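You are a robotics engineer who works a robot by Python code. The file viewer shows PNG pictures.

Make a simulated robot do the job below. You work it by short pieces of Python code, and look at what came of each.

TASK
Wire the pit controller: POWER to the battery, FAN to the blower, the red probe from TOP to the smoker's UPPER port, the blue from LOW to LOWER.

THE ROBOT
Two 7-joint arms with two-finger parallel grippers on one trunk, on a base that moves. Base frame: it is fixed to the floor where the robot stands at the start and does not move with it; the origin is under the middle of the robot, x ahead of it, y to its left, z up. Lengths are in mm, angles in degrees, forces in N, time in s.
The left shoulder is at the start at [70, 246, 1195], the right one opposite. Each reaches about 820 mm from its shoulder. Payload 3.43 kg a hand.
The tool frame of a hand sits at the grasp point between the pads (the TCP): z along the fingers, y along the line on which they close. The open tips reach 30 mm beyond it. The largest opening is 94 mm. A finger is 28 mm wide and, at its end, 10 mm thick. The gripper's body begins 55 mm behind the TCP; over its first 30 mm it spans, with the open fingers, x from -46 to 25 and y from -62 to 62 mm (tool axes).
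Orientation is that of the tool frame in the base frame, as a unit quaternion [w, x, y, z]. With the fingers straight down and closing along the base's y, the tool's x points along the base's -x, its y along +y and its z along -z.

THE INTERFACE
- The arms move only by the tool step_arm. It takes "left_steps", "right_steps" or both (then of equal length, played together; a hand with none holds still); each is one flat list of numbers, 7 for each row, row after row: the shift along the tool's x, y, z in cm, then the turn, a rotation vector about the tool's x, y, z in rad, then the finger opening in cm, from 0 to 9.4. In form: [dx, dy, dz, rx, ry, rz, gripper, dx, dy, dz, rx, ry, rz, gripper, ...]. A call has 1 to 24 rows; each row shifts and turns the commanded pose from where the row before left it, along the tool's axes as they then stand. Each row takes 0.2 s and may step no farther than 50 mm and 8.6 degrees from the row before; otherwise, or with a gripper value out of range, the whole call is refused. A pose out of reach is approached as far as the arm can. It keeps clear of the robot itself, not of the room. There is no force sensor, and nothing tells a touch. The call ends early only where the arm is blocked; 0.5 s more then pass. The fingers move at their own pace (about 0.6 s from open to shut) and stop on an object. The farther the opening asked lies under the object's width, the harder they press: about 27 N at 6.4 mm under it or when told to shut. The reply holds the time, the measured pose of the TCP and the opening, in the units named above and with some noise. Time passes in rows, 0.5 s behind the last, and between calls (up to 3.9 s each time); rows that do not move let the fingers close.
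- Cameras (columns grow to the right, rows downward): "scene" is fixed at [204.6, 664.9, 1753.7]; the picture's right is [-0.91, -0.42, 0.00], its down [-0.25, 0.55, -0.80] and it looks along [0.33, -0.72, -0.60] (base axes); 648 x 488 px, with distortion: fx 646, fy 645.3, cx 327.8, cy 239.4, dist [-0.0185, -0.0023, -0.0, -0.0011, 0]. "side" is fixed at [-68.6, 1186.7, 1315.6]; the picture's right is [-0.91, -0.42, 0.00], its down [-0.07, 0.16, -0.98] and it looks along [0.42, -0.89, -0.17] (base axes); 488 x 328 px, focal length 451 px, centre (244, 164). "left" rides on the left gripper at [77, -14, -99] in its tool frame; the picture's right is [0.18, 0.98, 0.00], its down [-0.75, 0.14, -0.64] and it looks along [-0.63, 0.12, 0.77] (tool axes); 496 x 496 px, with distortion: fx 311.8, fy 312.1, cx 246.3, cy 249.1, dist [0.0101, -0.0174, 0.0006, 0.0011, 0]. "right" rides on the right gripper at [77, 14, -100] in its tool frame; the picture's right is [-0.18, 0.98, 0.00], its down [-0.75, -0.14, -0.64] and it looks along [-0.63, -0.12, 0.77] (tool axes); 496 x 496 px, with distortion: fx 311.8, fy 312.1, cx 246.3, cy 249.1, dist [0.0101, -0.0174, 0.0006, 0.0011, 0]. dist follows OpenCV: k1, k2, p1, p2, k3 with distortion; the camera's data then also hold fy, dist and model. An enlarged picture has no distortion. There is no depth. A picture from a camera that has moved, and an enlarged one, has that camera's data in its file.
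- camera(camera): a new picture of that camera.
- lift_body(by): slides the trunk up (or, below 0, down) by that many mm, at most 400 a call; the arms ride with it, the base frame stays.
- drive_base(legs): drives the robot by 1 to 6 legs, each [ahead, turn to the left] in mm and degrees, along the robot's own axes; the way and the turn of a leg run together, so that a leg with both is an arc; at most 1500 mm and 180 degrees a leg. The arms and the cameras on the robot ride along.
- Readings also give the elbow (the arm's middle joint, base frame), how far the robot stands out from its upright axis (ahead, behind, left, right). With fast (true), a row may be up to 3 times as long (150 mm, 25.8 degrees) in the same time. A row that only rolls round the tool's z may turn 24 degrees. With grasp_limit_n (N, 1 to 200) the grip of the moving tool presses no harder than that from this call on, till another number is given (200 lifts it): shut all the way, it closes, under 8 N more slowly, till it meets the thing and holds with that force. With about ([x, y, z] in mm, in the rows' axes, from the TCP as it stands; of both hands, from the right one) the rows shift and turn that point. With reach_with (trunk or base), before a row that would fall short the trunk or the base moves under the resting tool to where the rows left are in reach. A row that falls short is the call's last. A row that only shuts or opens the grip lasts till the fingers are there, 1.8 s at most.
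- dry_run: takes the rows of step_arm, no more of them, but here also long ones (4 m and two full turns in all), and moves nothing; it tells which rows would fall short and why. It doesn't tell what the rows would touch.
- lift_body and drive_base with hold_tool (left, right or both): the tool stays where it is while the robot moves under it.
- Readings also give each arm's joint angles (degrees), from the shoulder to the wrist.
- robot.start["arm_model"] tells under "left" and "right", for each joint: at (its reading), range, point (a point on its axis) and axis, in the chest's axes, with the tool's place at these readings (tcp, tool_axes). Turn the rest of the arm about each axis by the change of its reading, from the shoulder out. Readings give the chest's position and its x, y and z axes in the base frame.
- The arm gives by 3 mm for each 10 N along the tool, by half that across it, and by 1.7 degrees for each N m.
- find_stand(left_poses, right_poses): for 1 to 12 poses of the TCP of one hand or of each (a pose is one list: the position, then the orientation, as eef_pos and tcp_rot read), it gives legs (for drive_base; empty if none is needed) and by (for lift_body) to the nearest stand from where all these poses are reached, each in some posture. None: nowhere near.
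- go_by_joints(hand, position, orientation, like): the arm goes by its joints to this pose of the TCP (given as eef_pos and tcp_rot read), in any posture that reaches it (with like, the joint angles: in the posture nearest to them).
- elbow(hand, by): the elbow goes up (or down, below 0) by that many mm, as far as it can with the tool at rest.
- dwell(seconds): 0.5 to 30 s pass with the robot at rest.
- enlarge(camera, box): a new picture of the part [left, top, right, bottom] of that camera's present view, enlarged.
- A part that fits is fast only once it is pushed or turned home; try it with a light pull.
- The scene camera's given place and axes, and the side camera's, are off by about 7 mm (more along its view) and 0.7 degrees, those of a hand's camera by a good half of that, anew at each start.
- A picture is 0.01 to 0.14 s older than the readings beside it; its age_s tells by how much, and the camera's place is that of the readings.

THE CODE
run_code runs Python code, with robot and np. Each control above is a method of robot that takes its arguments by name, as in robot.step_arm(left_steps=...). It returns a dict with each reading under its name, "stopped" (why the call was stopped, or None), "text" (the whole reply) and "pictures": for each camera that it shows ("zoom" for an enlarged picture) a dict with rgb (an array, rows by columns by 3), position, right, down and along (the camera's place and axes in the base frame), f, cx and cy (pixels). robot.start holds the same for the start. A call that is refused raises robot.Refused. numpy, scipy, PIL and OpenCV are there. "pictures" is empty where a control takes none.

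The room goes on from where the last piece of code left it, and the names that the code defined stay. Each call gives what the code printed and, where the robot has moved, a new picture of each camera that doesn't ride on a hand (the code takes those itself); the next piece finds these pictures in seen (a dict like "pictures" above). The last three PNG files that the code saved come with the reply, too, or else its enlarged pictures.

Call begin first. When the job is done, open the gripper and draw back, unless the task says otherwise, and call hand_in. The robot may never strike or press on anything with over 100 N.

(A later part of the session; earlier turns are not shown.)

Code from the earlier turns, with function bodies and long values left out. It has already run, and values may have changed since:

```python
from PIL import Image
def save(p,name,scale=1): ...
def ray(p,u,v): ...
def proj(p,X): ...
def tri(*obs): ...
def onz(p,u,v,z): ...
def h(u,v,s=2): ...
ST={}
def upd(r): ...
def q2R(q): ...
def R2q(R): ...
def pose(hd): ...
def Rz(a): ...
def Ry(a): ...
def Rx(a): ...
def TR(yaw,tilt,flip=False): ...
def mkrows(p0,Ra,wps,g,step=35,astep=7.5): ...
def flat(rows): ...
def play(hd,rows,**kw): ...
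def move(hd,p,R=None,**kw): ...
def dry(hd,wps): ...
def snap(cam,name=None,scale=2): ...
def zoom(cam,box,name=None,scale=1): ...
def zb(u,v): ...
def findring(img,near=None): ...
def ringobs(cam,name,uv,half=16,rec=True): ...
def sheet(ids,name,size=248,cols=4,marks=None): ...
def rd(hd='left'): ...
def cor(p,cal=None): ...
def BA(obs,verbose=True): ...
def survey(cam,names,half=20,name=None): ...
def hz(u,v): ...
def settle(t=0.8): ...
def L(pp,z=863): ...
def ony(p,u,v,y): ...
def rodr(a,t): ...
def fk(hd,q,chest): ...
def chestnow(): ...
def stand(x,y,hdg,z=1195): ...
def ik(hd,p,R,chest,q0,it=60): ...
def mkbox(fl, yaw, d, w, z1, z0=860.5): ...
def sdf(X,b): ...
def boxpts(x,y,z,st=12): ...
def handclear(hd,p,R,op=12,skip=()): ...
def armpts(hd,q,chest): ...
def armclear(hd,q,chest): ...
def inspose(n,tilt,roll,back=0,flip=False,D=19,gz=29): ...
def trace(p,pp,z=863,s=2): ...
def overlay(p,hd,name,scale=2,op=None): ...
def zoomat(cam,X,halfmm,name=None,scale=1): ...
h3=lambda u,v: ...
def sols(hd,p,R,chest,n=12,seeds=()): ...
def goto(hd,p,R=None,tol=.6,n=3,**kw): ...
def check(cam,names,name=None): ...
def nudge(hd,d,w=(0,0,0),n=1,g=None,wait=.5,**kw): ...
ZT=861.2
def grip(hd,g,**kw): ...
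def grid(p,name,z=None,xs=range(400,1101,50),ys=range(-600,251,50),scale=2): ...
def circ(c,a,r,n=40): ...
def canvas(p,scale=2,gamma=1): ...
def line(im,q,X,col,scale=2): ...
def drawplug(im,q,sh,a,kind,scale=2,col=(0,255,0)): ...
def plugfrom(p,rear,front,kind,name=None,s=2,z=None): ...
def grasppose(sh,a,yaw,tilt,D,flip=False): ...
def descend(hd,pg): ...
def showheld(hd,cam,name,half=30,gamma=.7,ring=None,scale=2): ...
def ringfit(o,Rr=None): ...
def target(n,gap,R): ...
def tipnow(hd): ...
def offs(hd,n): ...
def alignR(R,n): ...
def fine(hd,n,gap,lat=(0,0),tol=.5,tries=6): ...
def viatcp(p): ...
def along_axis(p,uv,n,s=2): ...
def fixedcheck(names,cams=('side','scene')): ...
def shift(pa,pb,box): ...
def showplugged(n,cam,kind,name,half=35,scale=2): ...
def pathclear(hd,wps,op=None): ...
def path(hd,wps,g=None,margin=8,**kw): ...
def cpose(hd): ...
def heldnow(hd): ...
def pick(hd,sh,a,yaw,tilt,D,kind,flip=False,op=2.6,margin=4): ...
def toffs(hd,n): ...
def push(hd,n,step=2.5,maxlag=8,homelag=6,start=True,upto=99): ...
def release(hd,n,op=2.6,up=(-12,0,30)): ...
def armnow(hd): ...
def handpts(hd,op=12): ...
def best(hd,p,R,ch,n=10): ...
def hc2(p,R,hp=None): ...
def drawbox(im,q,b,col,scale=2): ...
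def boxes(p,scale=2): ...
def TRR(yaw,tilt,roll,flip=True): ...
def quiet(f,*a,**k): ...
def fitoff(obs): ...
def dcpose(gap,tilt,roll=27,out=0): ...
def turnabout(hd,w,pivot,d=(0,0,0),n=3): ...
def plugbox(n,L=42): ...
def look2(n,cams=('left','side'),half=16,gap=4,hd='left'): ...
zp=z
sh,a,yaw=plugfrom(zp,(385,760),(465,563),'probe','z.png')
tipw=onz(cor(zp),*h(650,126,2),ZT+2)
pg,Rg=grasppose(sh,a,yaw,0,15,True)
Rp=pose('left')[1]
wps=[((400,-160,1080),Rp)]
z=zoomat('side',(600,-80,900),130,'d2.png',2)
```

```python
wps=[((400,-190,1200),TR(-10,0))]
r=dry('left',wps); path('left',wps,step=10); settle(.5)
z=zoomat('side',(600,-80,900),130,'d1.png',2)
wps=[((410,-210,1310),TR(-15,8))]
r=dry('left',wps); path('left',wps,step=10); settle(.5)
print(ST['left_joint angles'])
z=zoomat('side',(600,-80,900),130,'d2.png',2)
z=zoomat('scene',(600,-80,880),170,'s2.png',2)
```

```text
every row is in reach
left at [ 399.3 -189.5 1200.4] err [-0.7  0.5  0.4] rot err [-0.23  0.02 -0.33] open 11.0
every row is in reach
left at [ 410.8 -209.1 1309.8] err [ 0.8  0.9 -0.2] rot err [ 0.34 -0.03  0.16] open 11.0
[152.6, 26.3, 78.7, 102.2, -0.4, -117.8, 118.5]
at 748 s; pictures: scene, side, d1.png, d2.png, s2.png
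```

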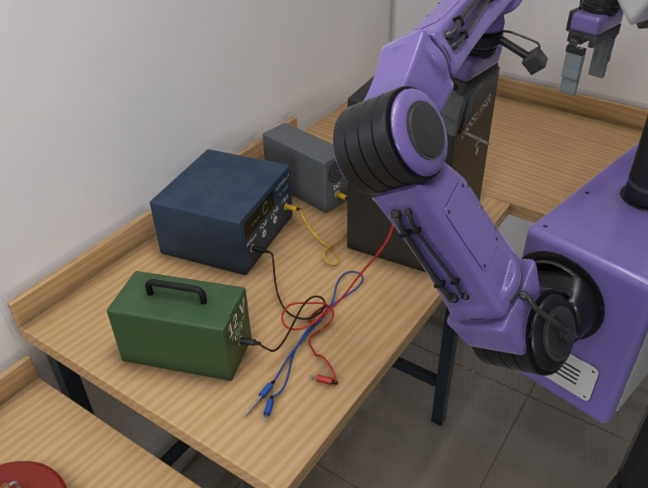

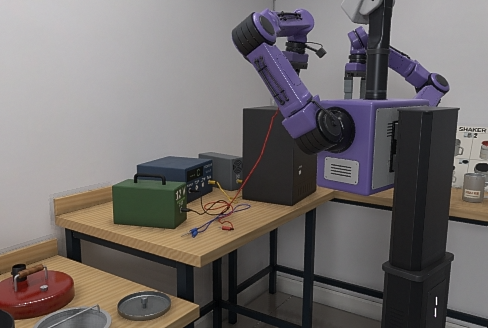

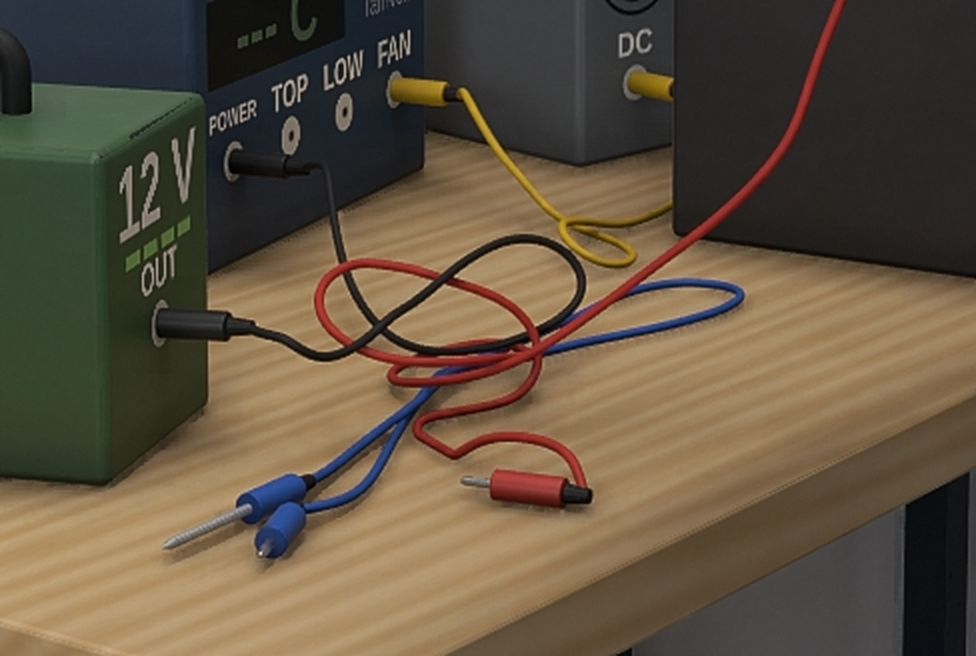

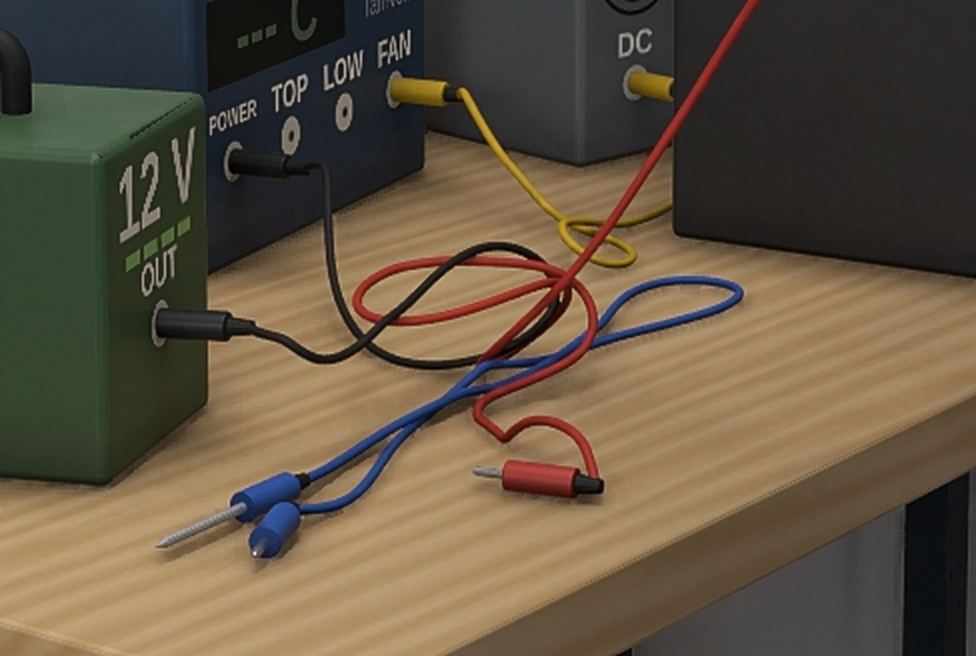

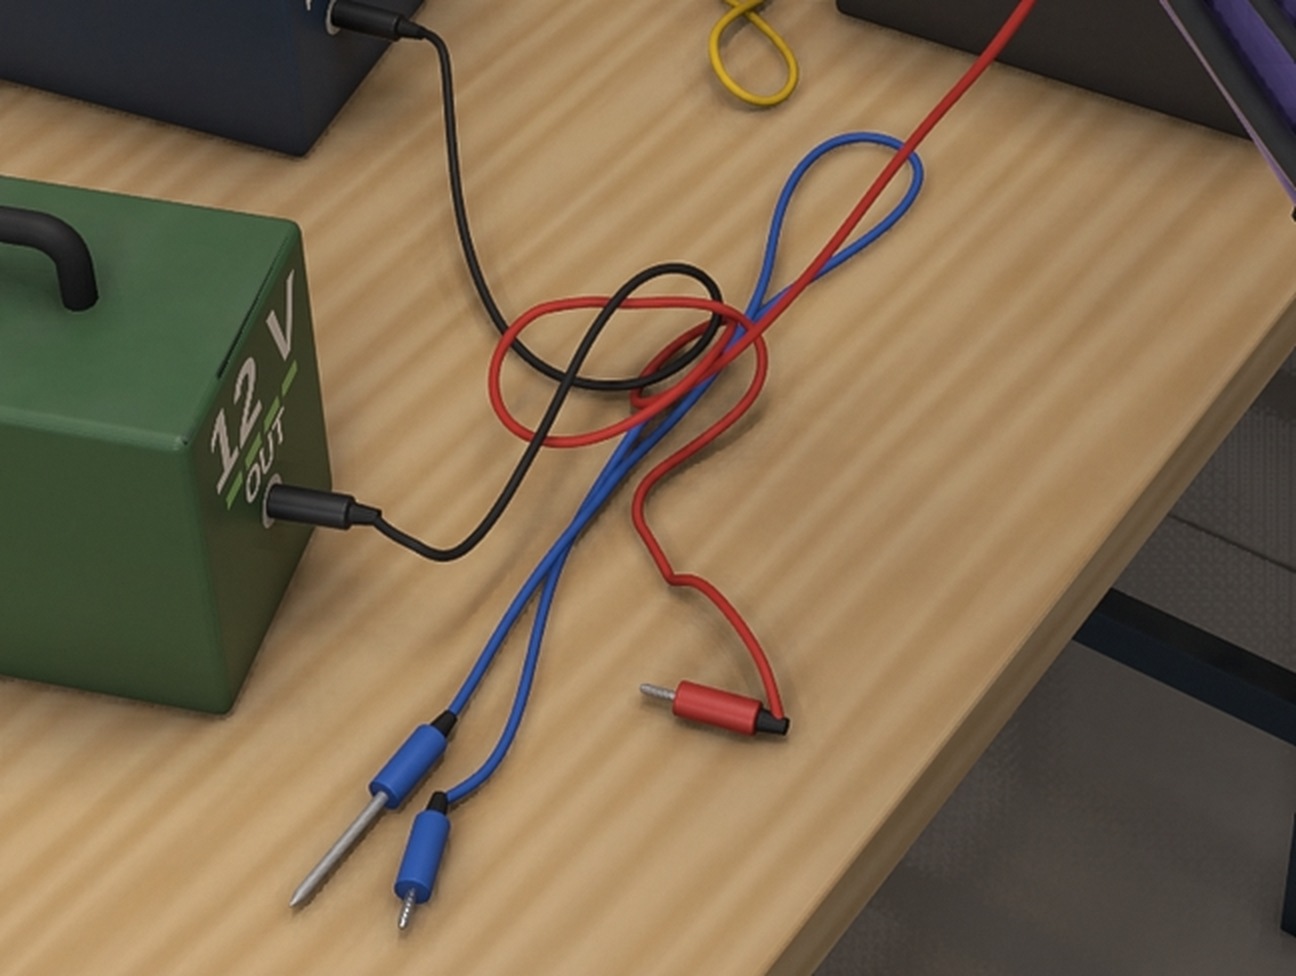

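```python
z=zoomat('scene',(605,-130,895),55,'s2.png',2)
z=zoomat('side',(605,-130,895),55,'d2.png',2)
z=zoomat('left',(605,-130,895),110,'l2.png',2)
```

```text
at 748 s; pictures: s2.png, d2.png, l2.png
```

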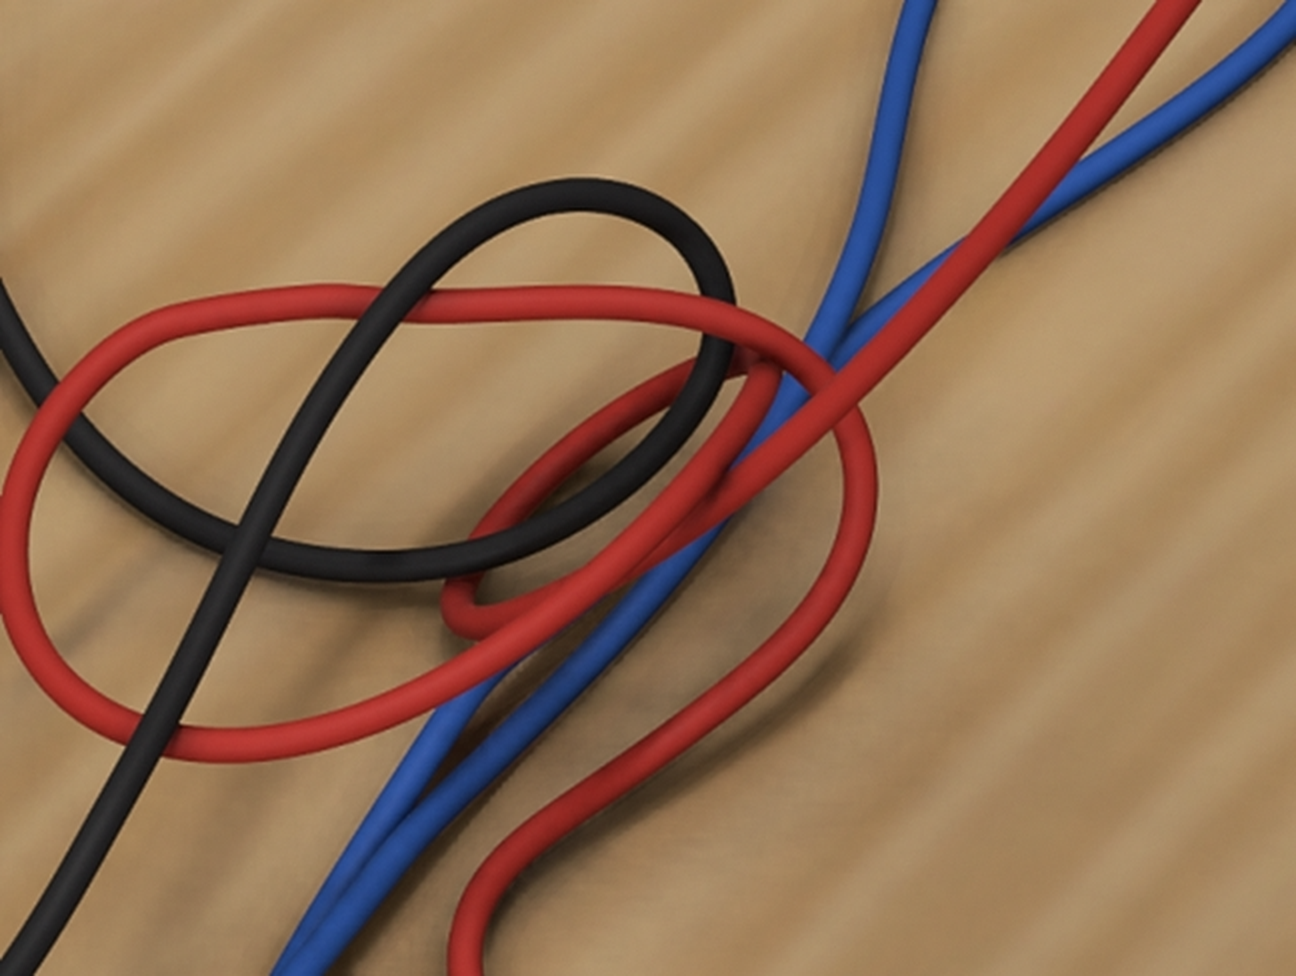

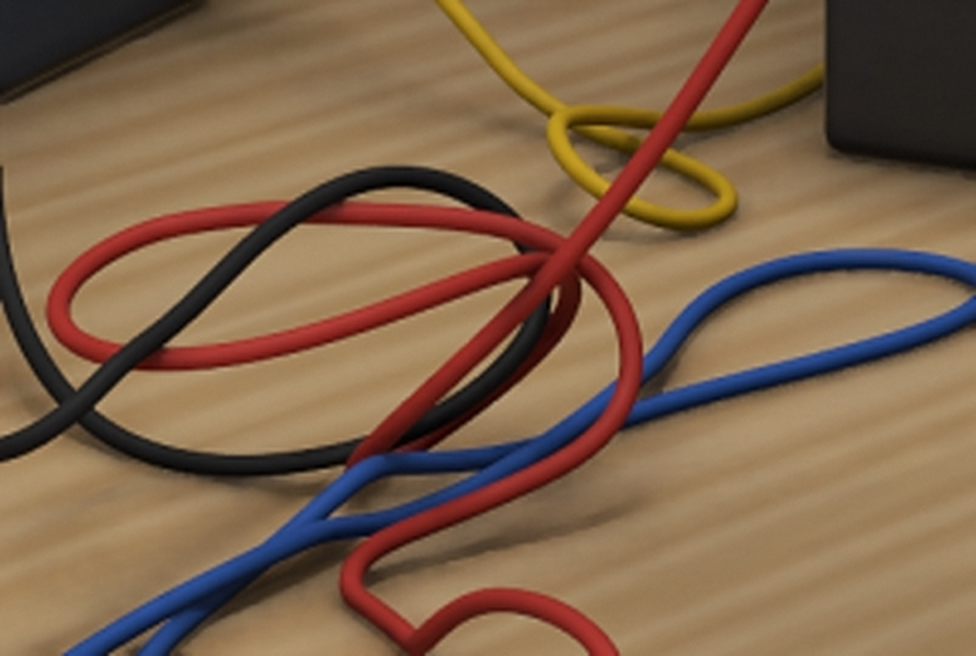

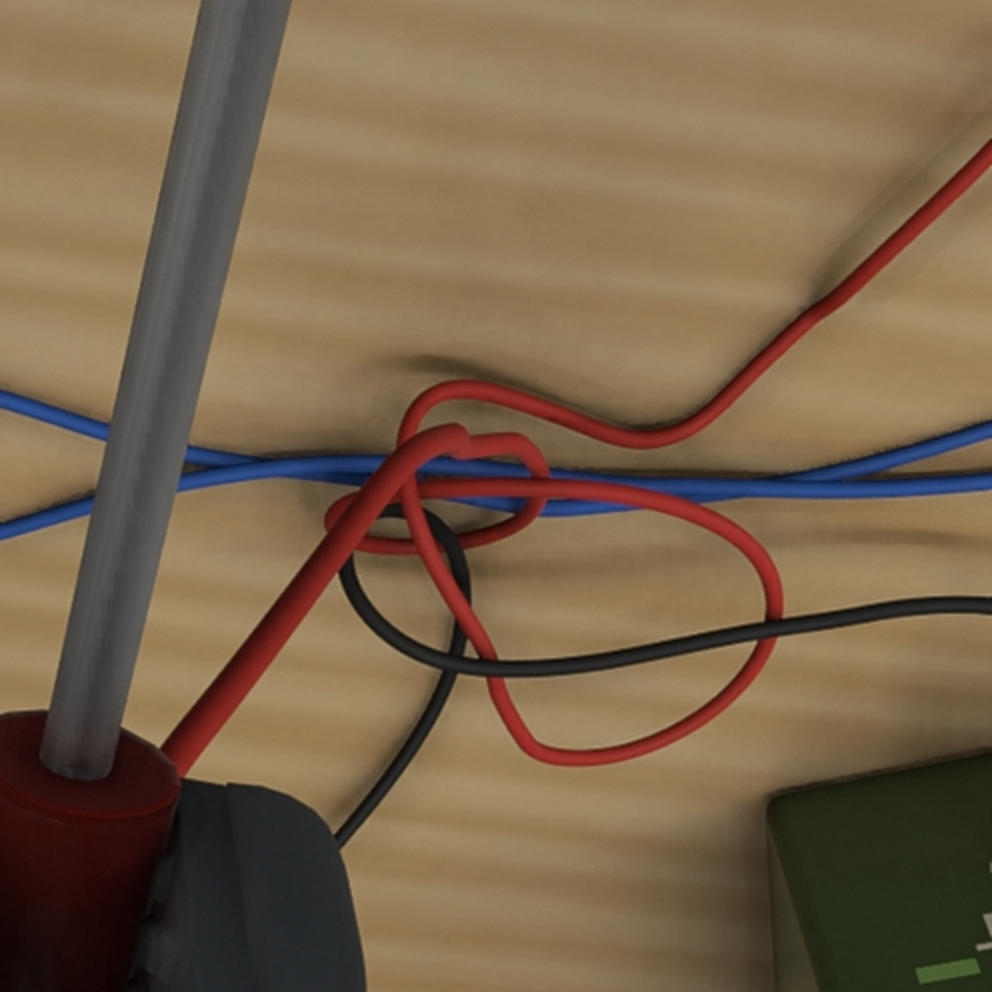

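```python
move('left',(410,-205,1285),TR(-15,8),step=10)
P_,R_=pose('right'); print(ST['right_joint angles'],ST["right joints allow a turn about the tool's z of"])
wps=[(P_+[-40,-40,60],R_@Rz(60)),(P_+[-80,-80,60],R_@Rz(120)),(P_+[-120,-100,60],R_@Rz(165))]
r=dry('right',wps); print(pathclear('right',wps))
wps2=[(P_+[-40,-40,60],R_@Rz(-60)),(P_+[-80,-80,60],R_@Rz(-120)),(P_+[-120,-100,60],R_@Rz(-180))]
r=dry('right',wps2)
```

```text
left at [ 409.  -206.8 1282.9] err [-1.  -1.8 -2.1] rot err [-0.12 -0.08  0.13] open 11.0
[169.5, 72.1, 58.4, 118.9, 25.7, -162.2, 123.8] [40.0, -290.0]
right hand would fall short: row 1, 2, 3 (row 1: joint 1, 6 at its end (1 is at the shoulder); short by 79.0 mm and 56.0 degrees; the last pose is in reach with the trunk moved by 50.0 mm; with reach_with the robot looks for a place from which the rows are in reach)
{'finger': (147.3, 'smoker'), 'body': (179.5, 'smoker'), 'neck': (227.8, 'smoker'), 'cam': (271.8, 'smoker'), 'wrist': (263.7, 'smoker')}
right hand would fall short: row 1, 2, 3 (row 1: joint 1, 6 at its end (1 is at the shoulder); short by 79.0 mm and 56.0 degrees; the last pose is in reach with the trunk moved by 50.0 mm; with reach_with the robot looks for a place from which the rows are in reach)
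at 750 s; pictures: scene, side
```

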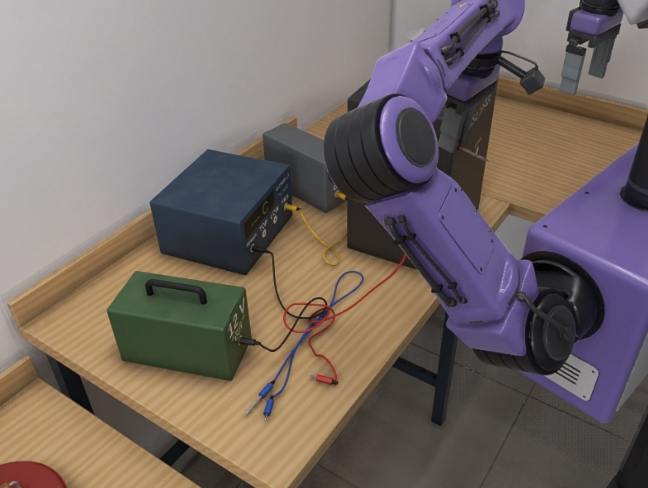

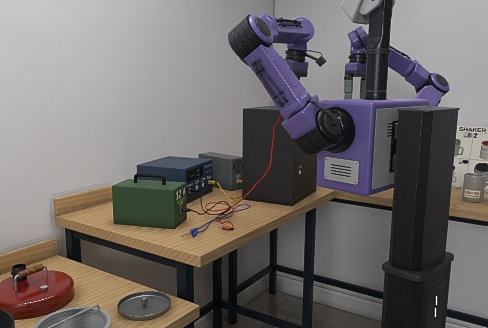

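```python
wps=[((255,-640,1270),R_),((230,-740,1230),R_@Rz(-50)),((200,-760,1230),R_@Rz(-120)),((180,-760,1230),R_@Rz(-200))]
r=dry('right',wps); print(pathclear('right',wps))
if 'every row' in r['text']:
    path('right',wps,step=30); settle(.5); print(ST['right_joint angles'])
    pr=snap('right','r.png'); print(pr['position'],pr['along'])
```

```text
right hand would fall short: row 1, 2, 3, 4 (row 1: joint 1, 6 at its end (1 is at the shoulder); short by 111.0 mm and 0.0 degrees; another posture of the arm reaches the last pose; with reach_with the robot looks for a place from which the rows are in reach)
{'finger': (142.5, 'smoker'), 'body': (161.6, 'smoker'), 'neck': (206.3, 'smoker'), 'cam': (219.7, 'smoker'), 'wrist': (239.4, 'smoker')}
at 750 s; pictures: scene, side
```

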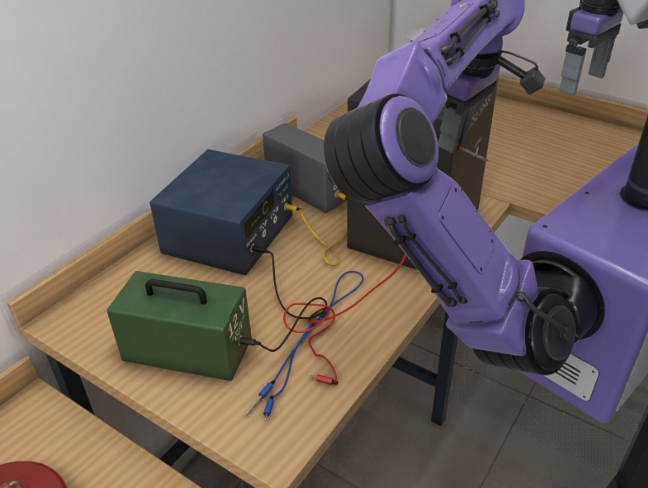

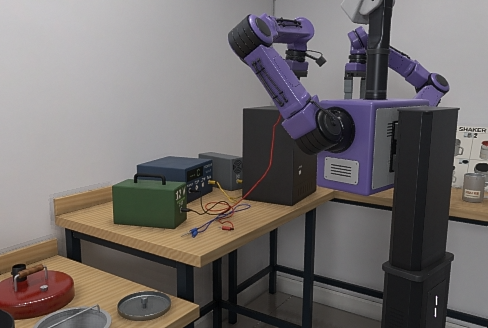

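```python
for wps in ([((260,-525,1180),R_)],
            [((260,-525,1180),R_),((230,-680,1170),R_)],
            [((260,-525,1180),R_),((230,-680,1170),R_),((160,-760,1200),R_@Rz(-100)),((120,-780,1200),R_@Rz(-200))]):
    r=dry('right',wps)
print(pathclear('right',wps))
```

```text
every row is in reach
every row is in reach
every row is in reach
{'finger': (139.5, 'smoker'), 'body': (123.7, 'smoker'), 'neck': (153.3, 'smoker'), 'cam': (227.9, 'smoker'), 'wrist': (178.2, 'smoker')}
at 750 s; pictures: scene, side
```

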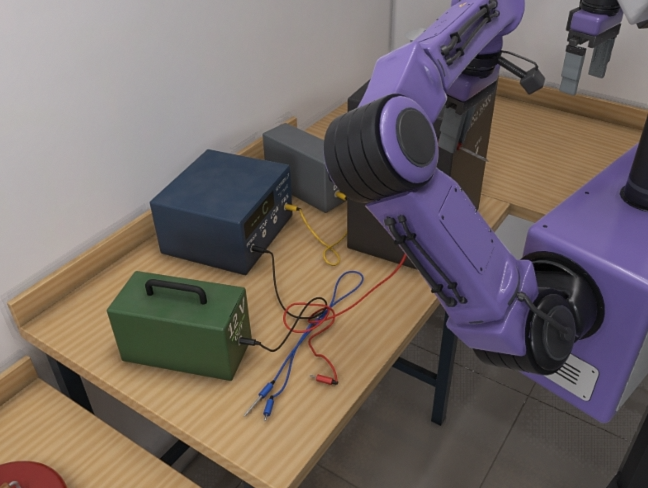

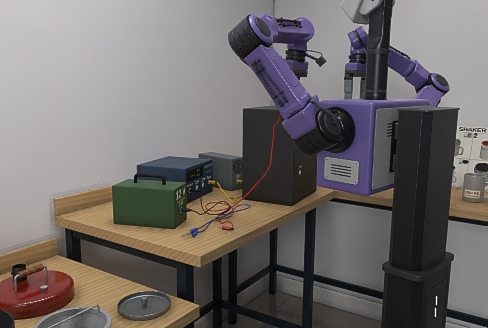

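```python
path('right',wps,step=30); settle(.5); print(ST['right_joint angles'],ST['right_elbow'])
pr=snap('right'); print(pr['position'],pr['along'])
im=canvas(pr,2,.8); q=cor(pr)
for x in range(-1200,1,300):
    line(im,q,np.array([[x,y,0] for y in np.linspace(-600,700,20)]),(255,0,0),2)
for y in (-300,0,300):
    line(im,q,np.array([[x,y,0] for x in np.linspace(-1200,0,20)]),(0,255,0),2)
Image.fromarray(im).save('r.png')
```

```text
right at [ 118.8 -779.6 1199.1] err [-1.2  0.4 -0.9] rot err [ 0.16  0.38 -0.28] open 93.8
[80.2, 113.5, 128.6, 100.6, -4.2, -165.0, -133.2] [-118.5, -607.7, 1227.5]
[ 195.3 -795.2 1298. ] [-0.63  0.14 -0.77]
at 759 s; pictures: scene, side, r.png
```

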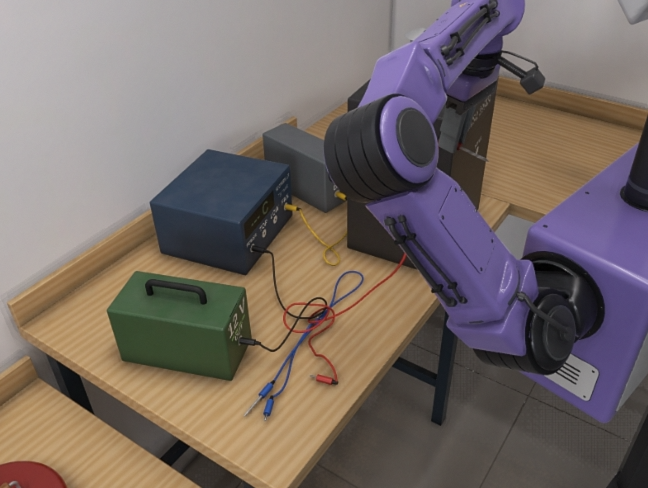

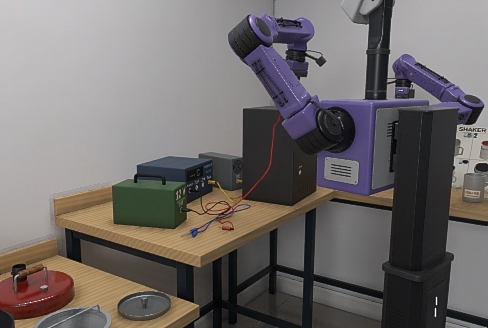

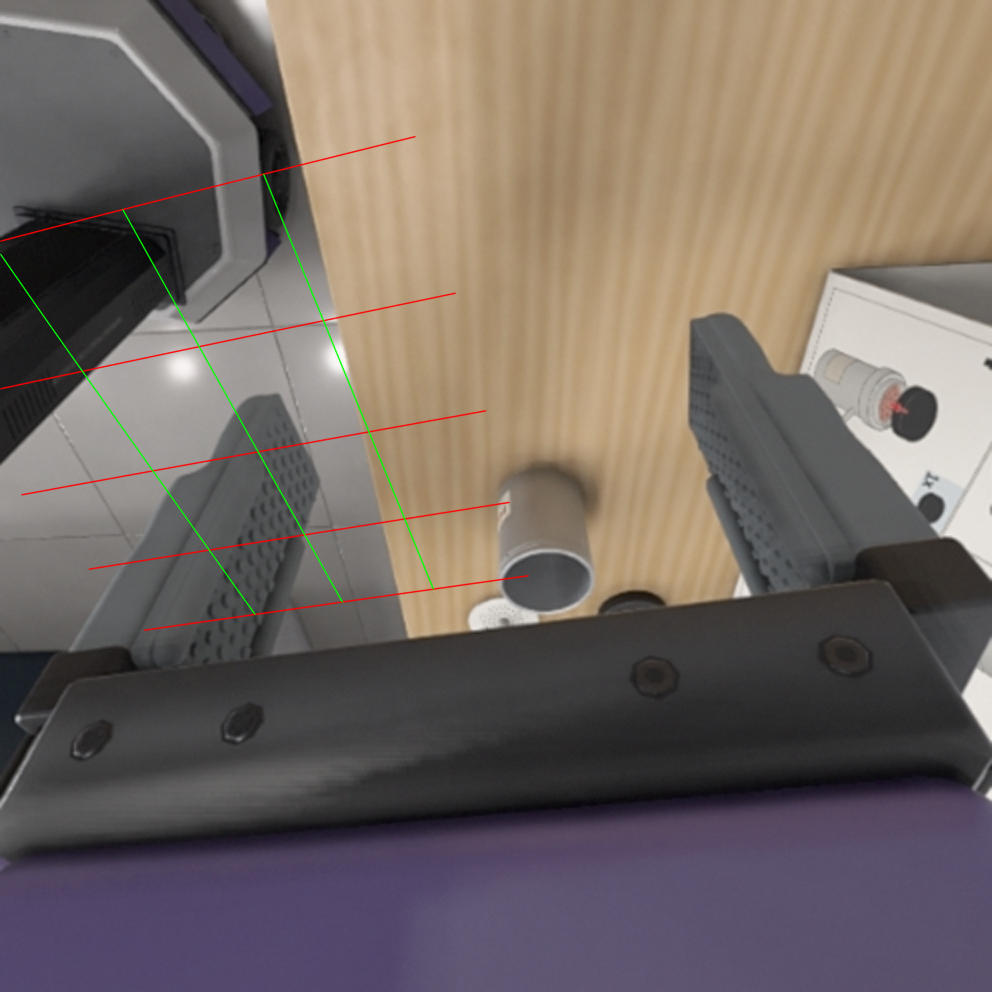

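```python
path('right',[((160,-760,1200),R_@Rz(-100)),((230,-680,1170),R_),((250,-590,1170),R_)],step=30); print(ST['right_joint angles'])
def drive(legs,**k):
    r=upd(robot.drive_base(legs=legs,**k)); print('drive',r['stopped'],ST['robot x, y, heading'],pose('left')[0]); return r
for dz,s in((-80,100),(-120,100),(-135,60)):
    P_,Rl=pose('left'); move('left',P_+[0,0,dz],TR(-15,0),step=15,quiet=True); drive([[-s,0]])
settle(.5); print(ST['left_joint angles'])
z=zoomat('scene',(600,-100,880),150,'s2.png',2)
z=zoomat('side',(560,-100,900),160,'d2.png',2)
```

```text
right at [ 250.3 -587.3 1170.5] err [0.3 2.7 0.5] rot err [-0.51 -0.26  0.72] open 93.8
[63.8, 98.6, 147.9, 129.4, -8.7, -144.3, 93.9]
drive None [-8.8, -98.7, -20.9] [ 316.9 -170.1 1204.3]
drive None [-105.0, -56.7, -20.7] [ 221.8 -134.  1085.1]
drive None [-155.4, -36.9, -20.8] [ 164.8 -111.1  950.9]
[116.3, 23.3, 58.8, 127.4, -61.7, -70.7, 120.2]
at 779 s; pictures: scene, side, s2.png, d2.png
```

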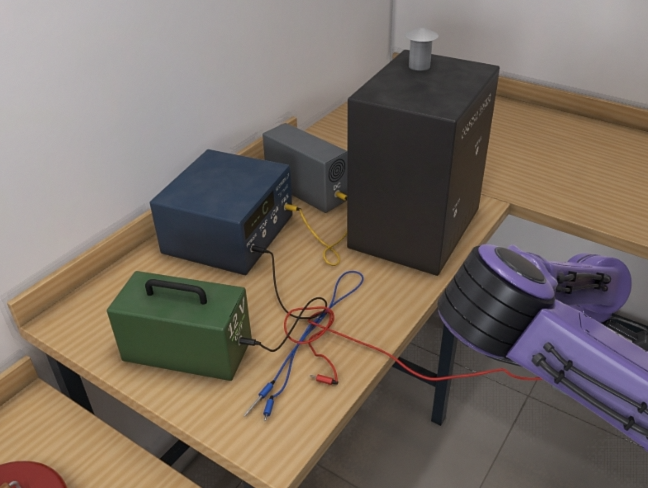

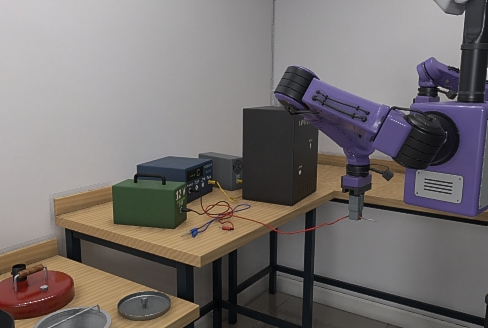

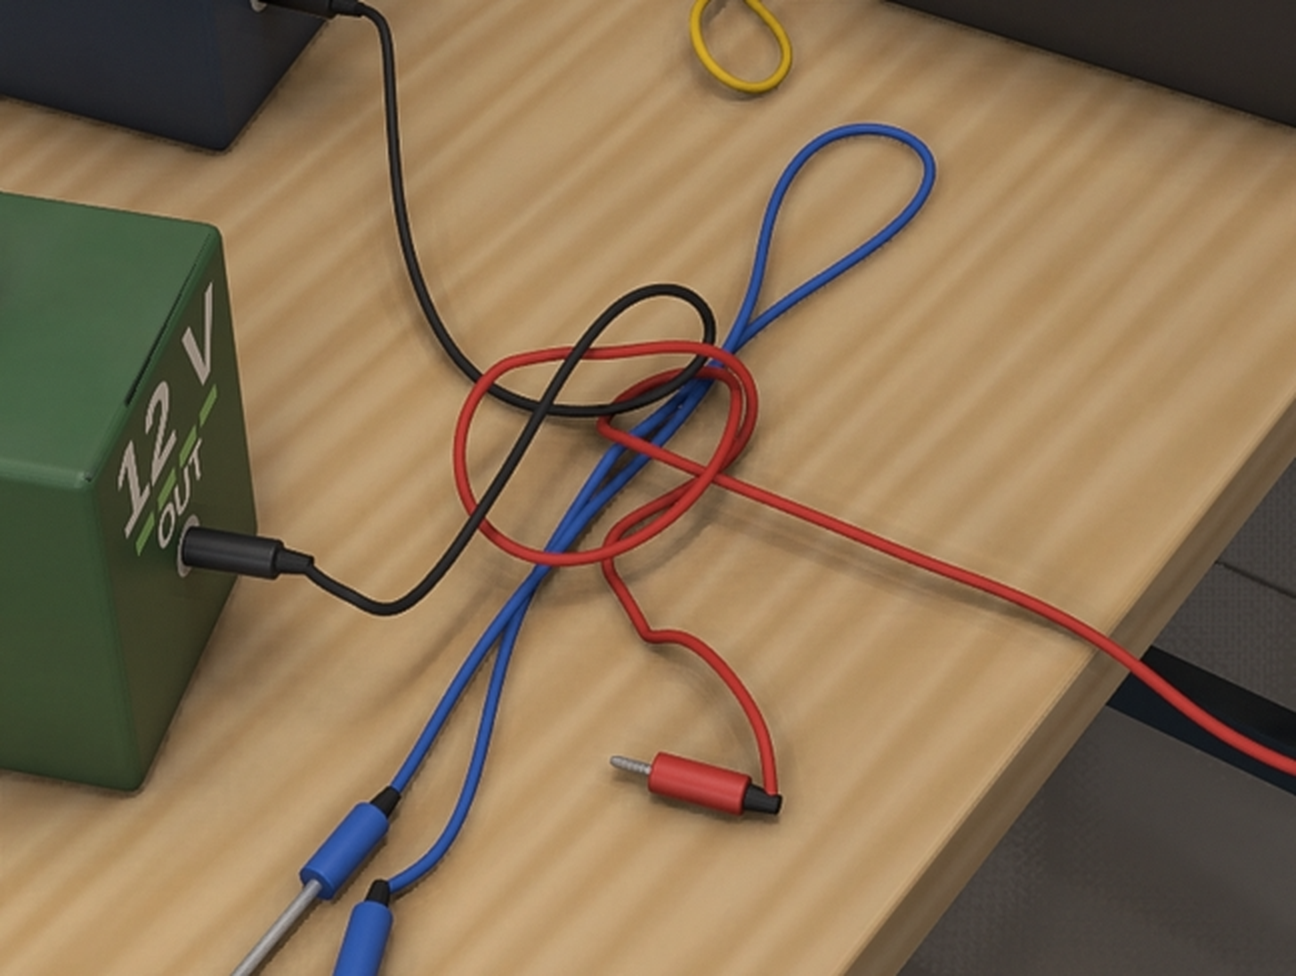

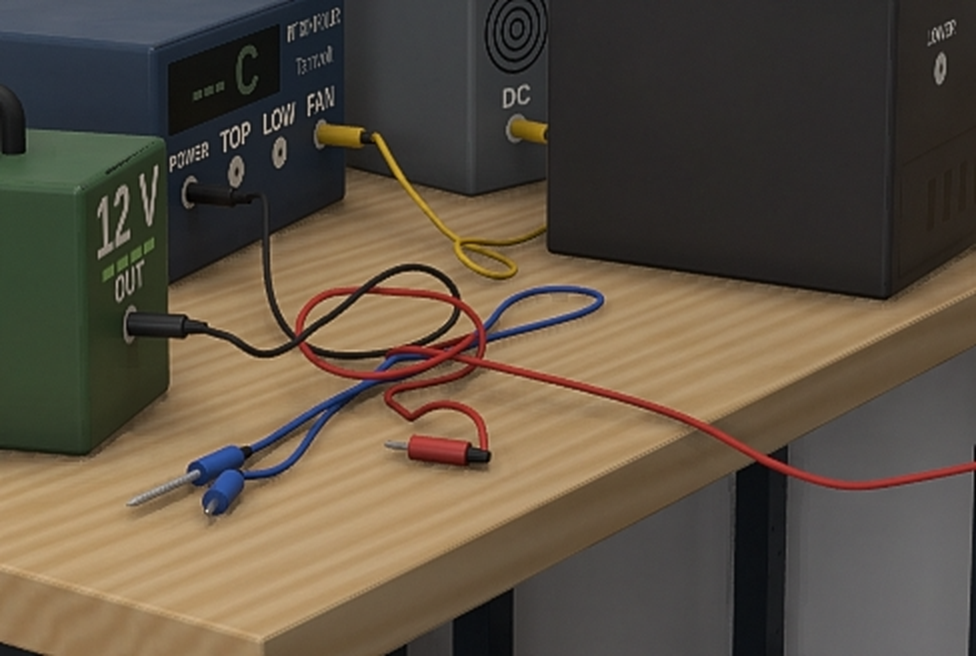

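```python
drive([[-60,0]]); settle(.5)
z=zoomat('scene',(600,-100,880),120,'s1.png',2)
drive([[-60,0]]); settle(.5)
z=zoomat('scene',(600,-100,880),120,'s2.png',2)
z=zoomat('side',(580,-100,900),110,'d2.png',2)
```

```text
drive None [-219.7, -17.7, -20.6] [106.9 -89.8 949.5]
drive None [-270.3, 5.1, -20.7] [ 50.8 -69.5 948.9]
at 784 s; pictures: scene, side, s1.png, s2.png, d2.png
```

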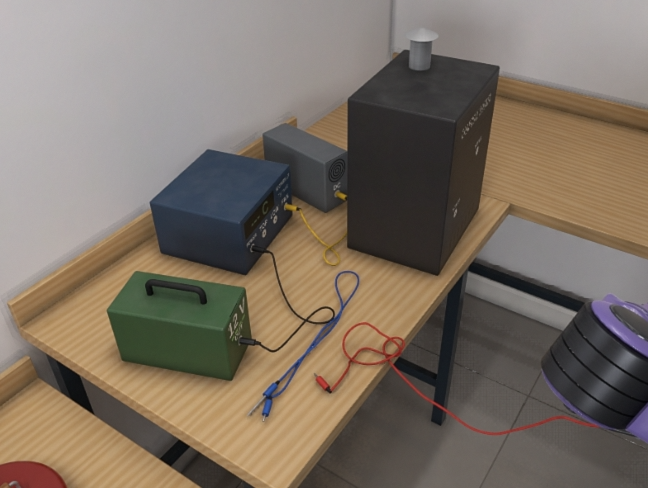

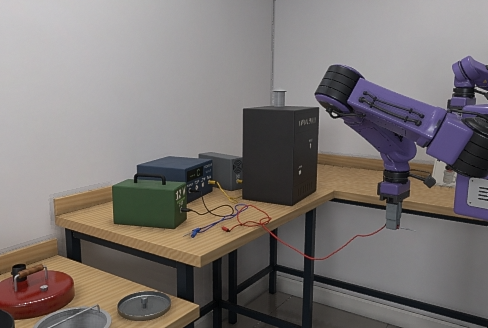

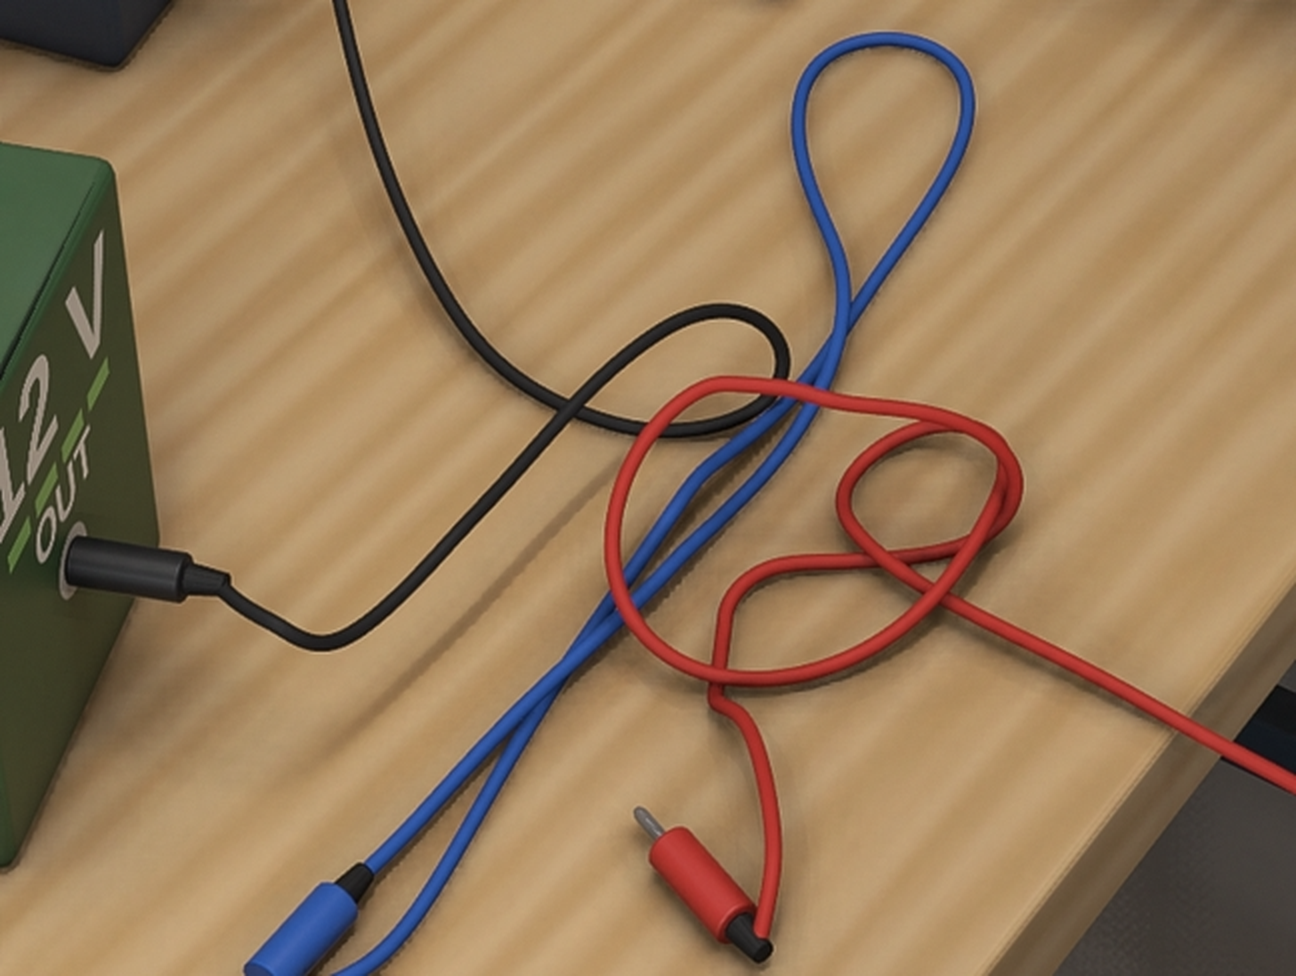

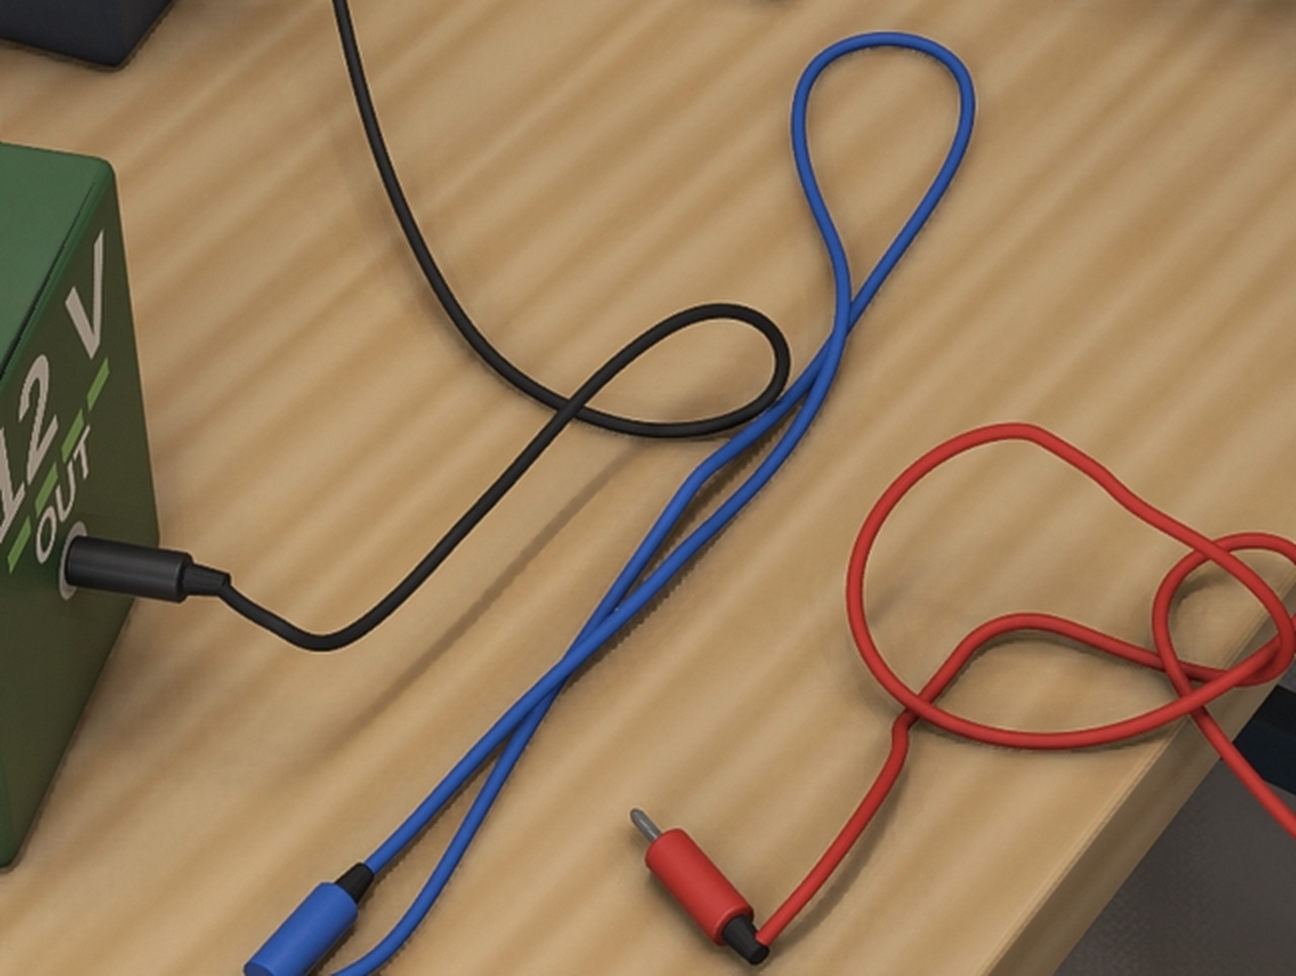

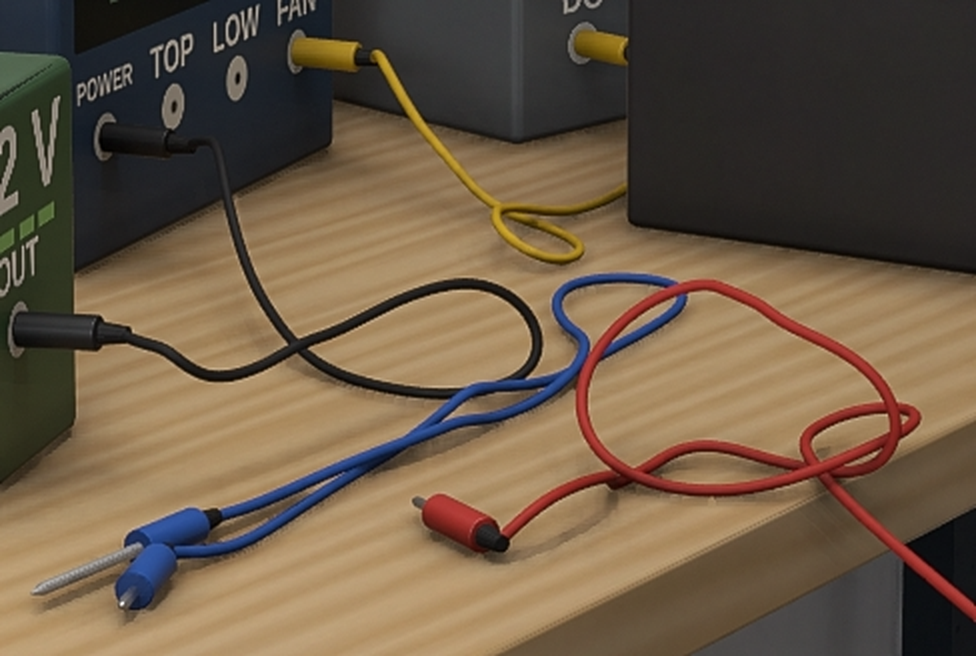

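```python
for dz,s in((75,70),(110,110),(100,170)):
    P_,Rl=pose('left'); move('left',P_+[0,0,dz],TR(-15,0),step=20,quiet=True); drive([[s,0]])
P_,Rl=pose('left'); move('left',(500,-150,1290),TR(-15,5),step=15); settle(.5)
print(ST['left_joint angles'],pose('right')[0])
z=zoomat('scene',(520,-100,900),170,'s2.png',2)
z=zoomat('side',(520,-100,1000),230,'d2.png',2)
```

```text
drive None [-205.0, -21.5, -20.8] [ 119.2  -97.1 1024.7]
drive None [-102.7, -56.0, -20.9] [ 218.2 -136.1 1135.8]
drive None [54.2, -118.1, -20.8] [ 377.3 -195.2 1233.7]
left at [ 498.5 -150.1 1290.5] err [-1.5 -0.1  0.5] rot err [-0.07 -0.19  0.28] open 11.0
[145.8, 35.3, 70.9, 96.7, -6.9, -122.0, 105.3] [ 222.8 -577.  1169.9]
at 798 s; pictures: scene, side, s2.png, d2.png
```

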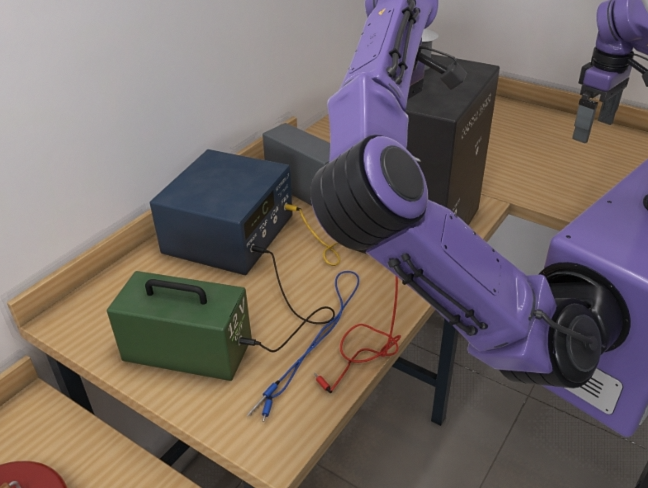

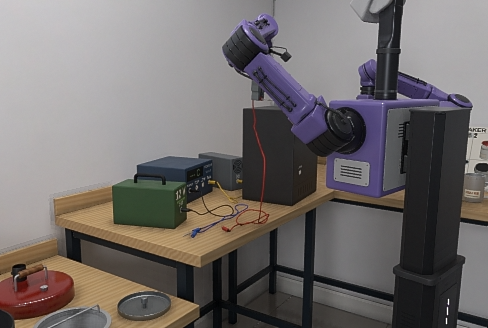

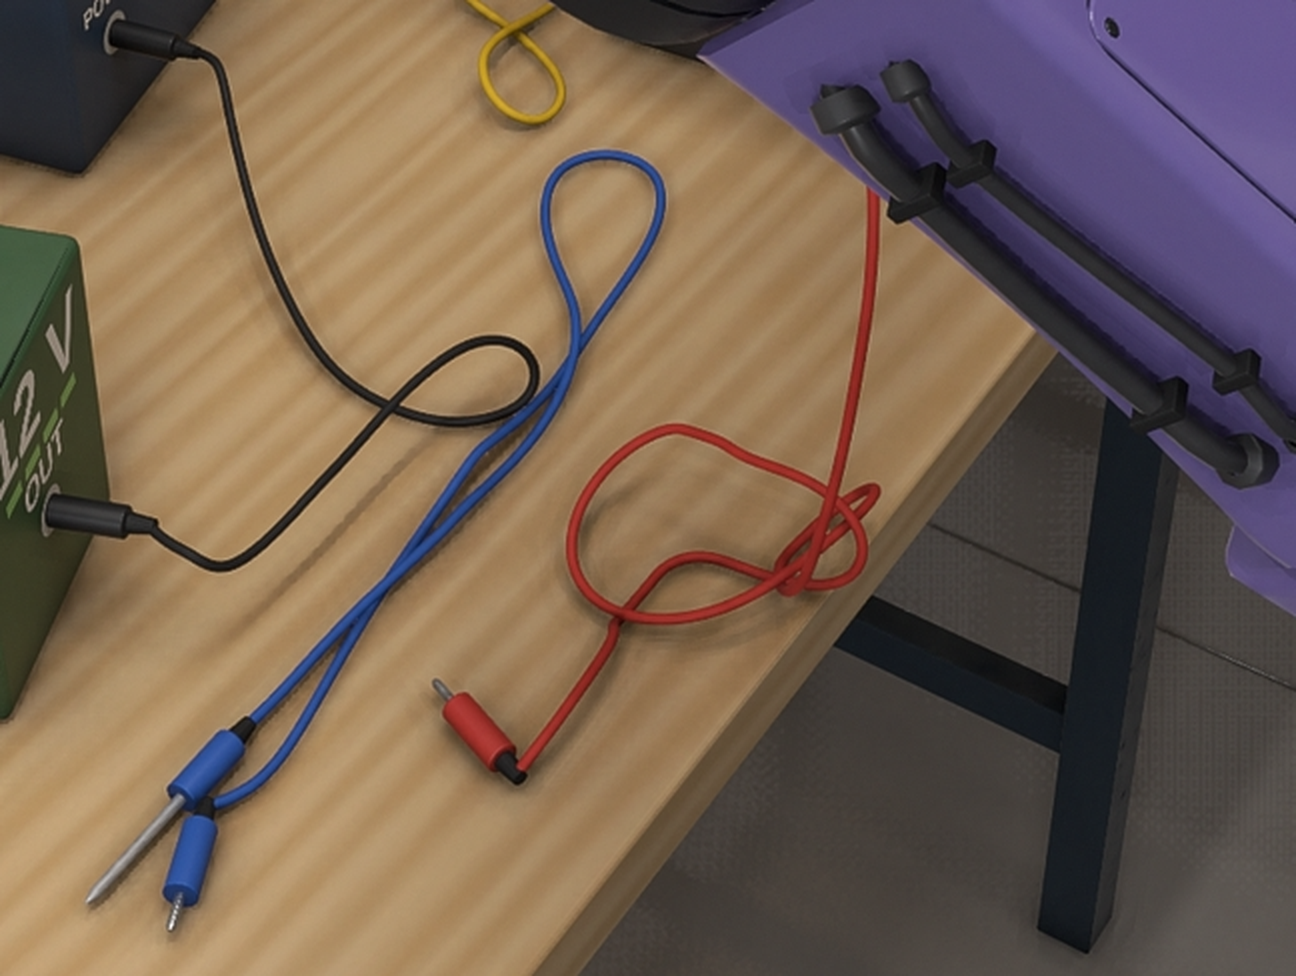

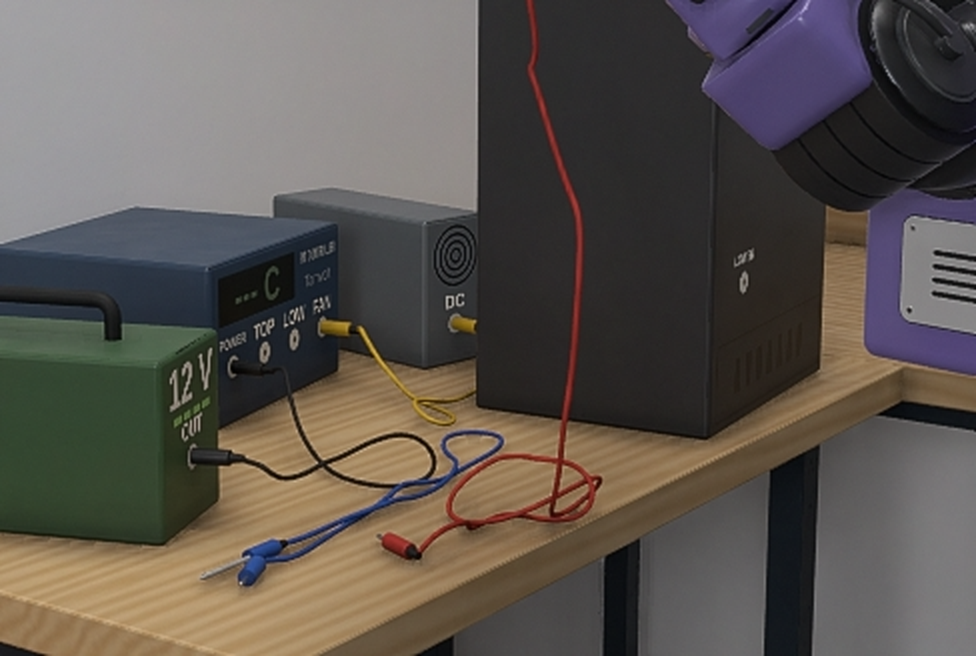

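```python
R_=TR(-15,5)
wps=[((520,-140,1300),R_@Rz(a)) for a in (60,120,180)]+[((545,-115,1400),TR(-20,25,True)),((555,-105,1520),TR(-25,50,True))]
r=dry('left',wps); print(pathclear('left',wps))
if 'every row' in r['text']:
    path('left',wps,step=14); settle(1)
    print(ST['left_joint angles'])
    z=zoomat('side',(520,-100,1100),300,'d2.png',2)
    z=zoomat('scene',(520,-100,1000),200,'s2.png',2)
```

```text
every row is in reach
{'finger': (198.1, 'smoker'), 'body': (201.5, 'smoker'), 'neck': (253.8, 'smoker'), 'cam': (264.6, 'smoker'), 'wrist': (287.4, 'smoker')}
left at [ 554.8 -105.6 1521. ] err [-0.2 -0.6  1. ] rot err [-0.01 -0.19 -0.22] open 11.0
[135.1, 35.6, 113.8, 80.6, -43.1, -137.5, -87.1]
at 809 s; pictures: scene, side, d2.png, s2.png
```

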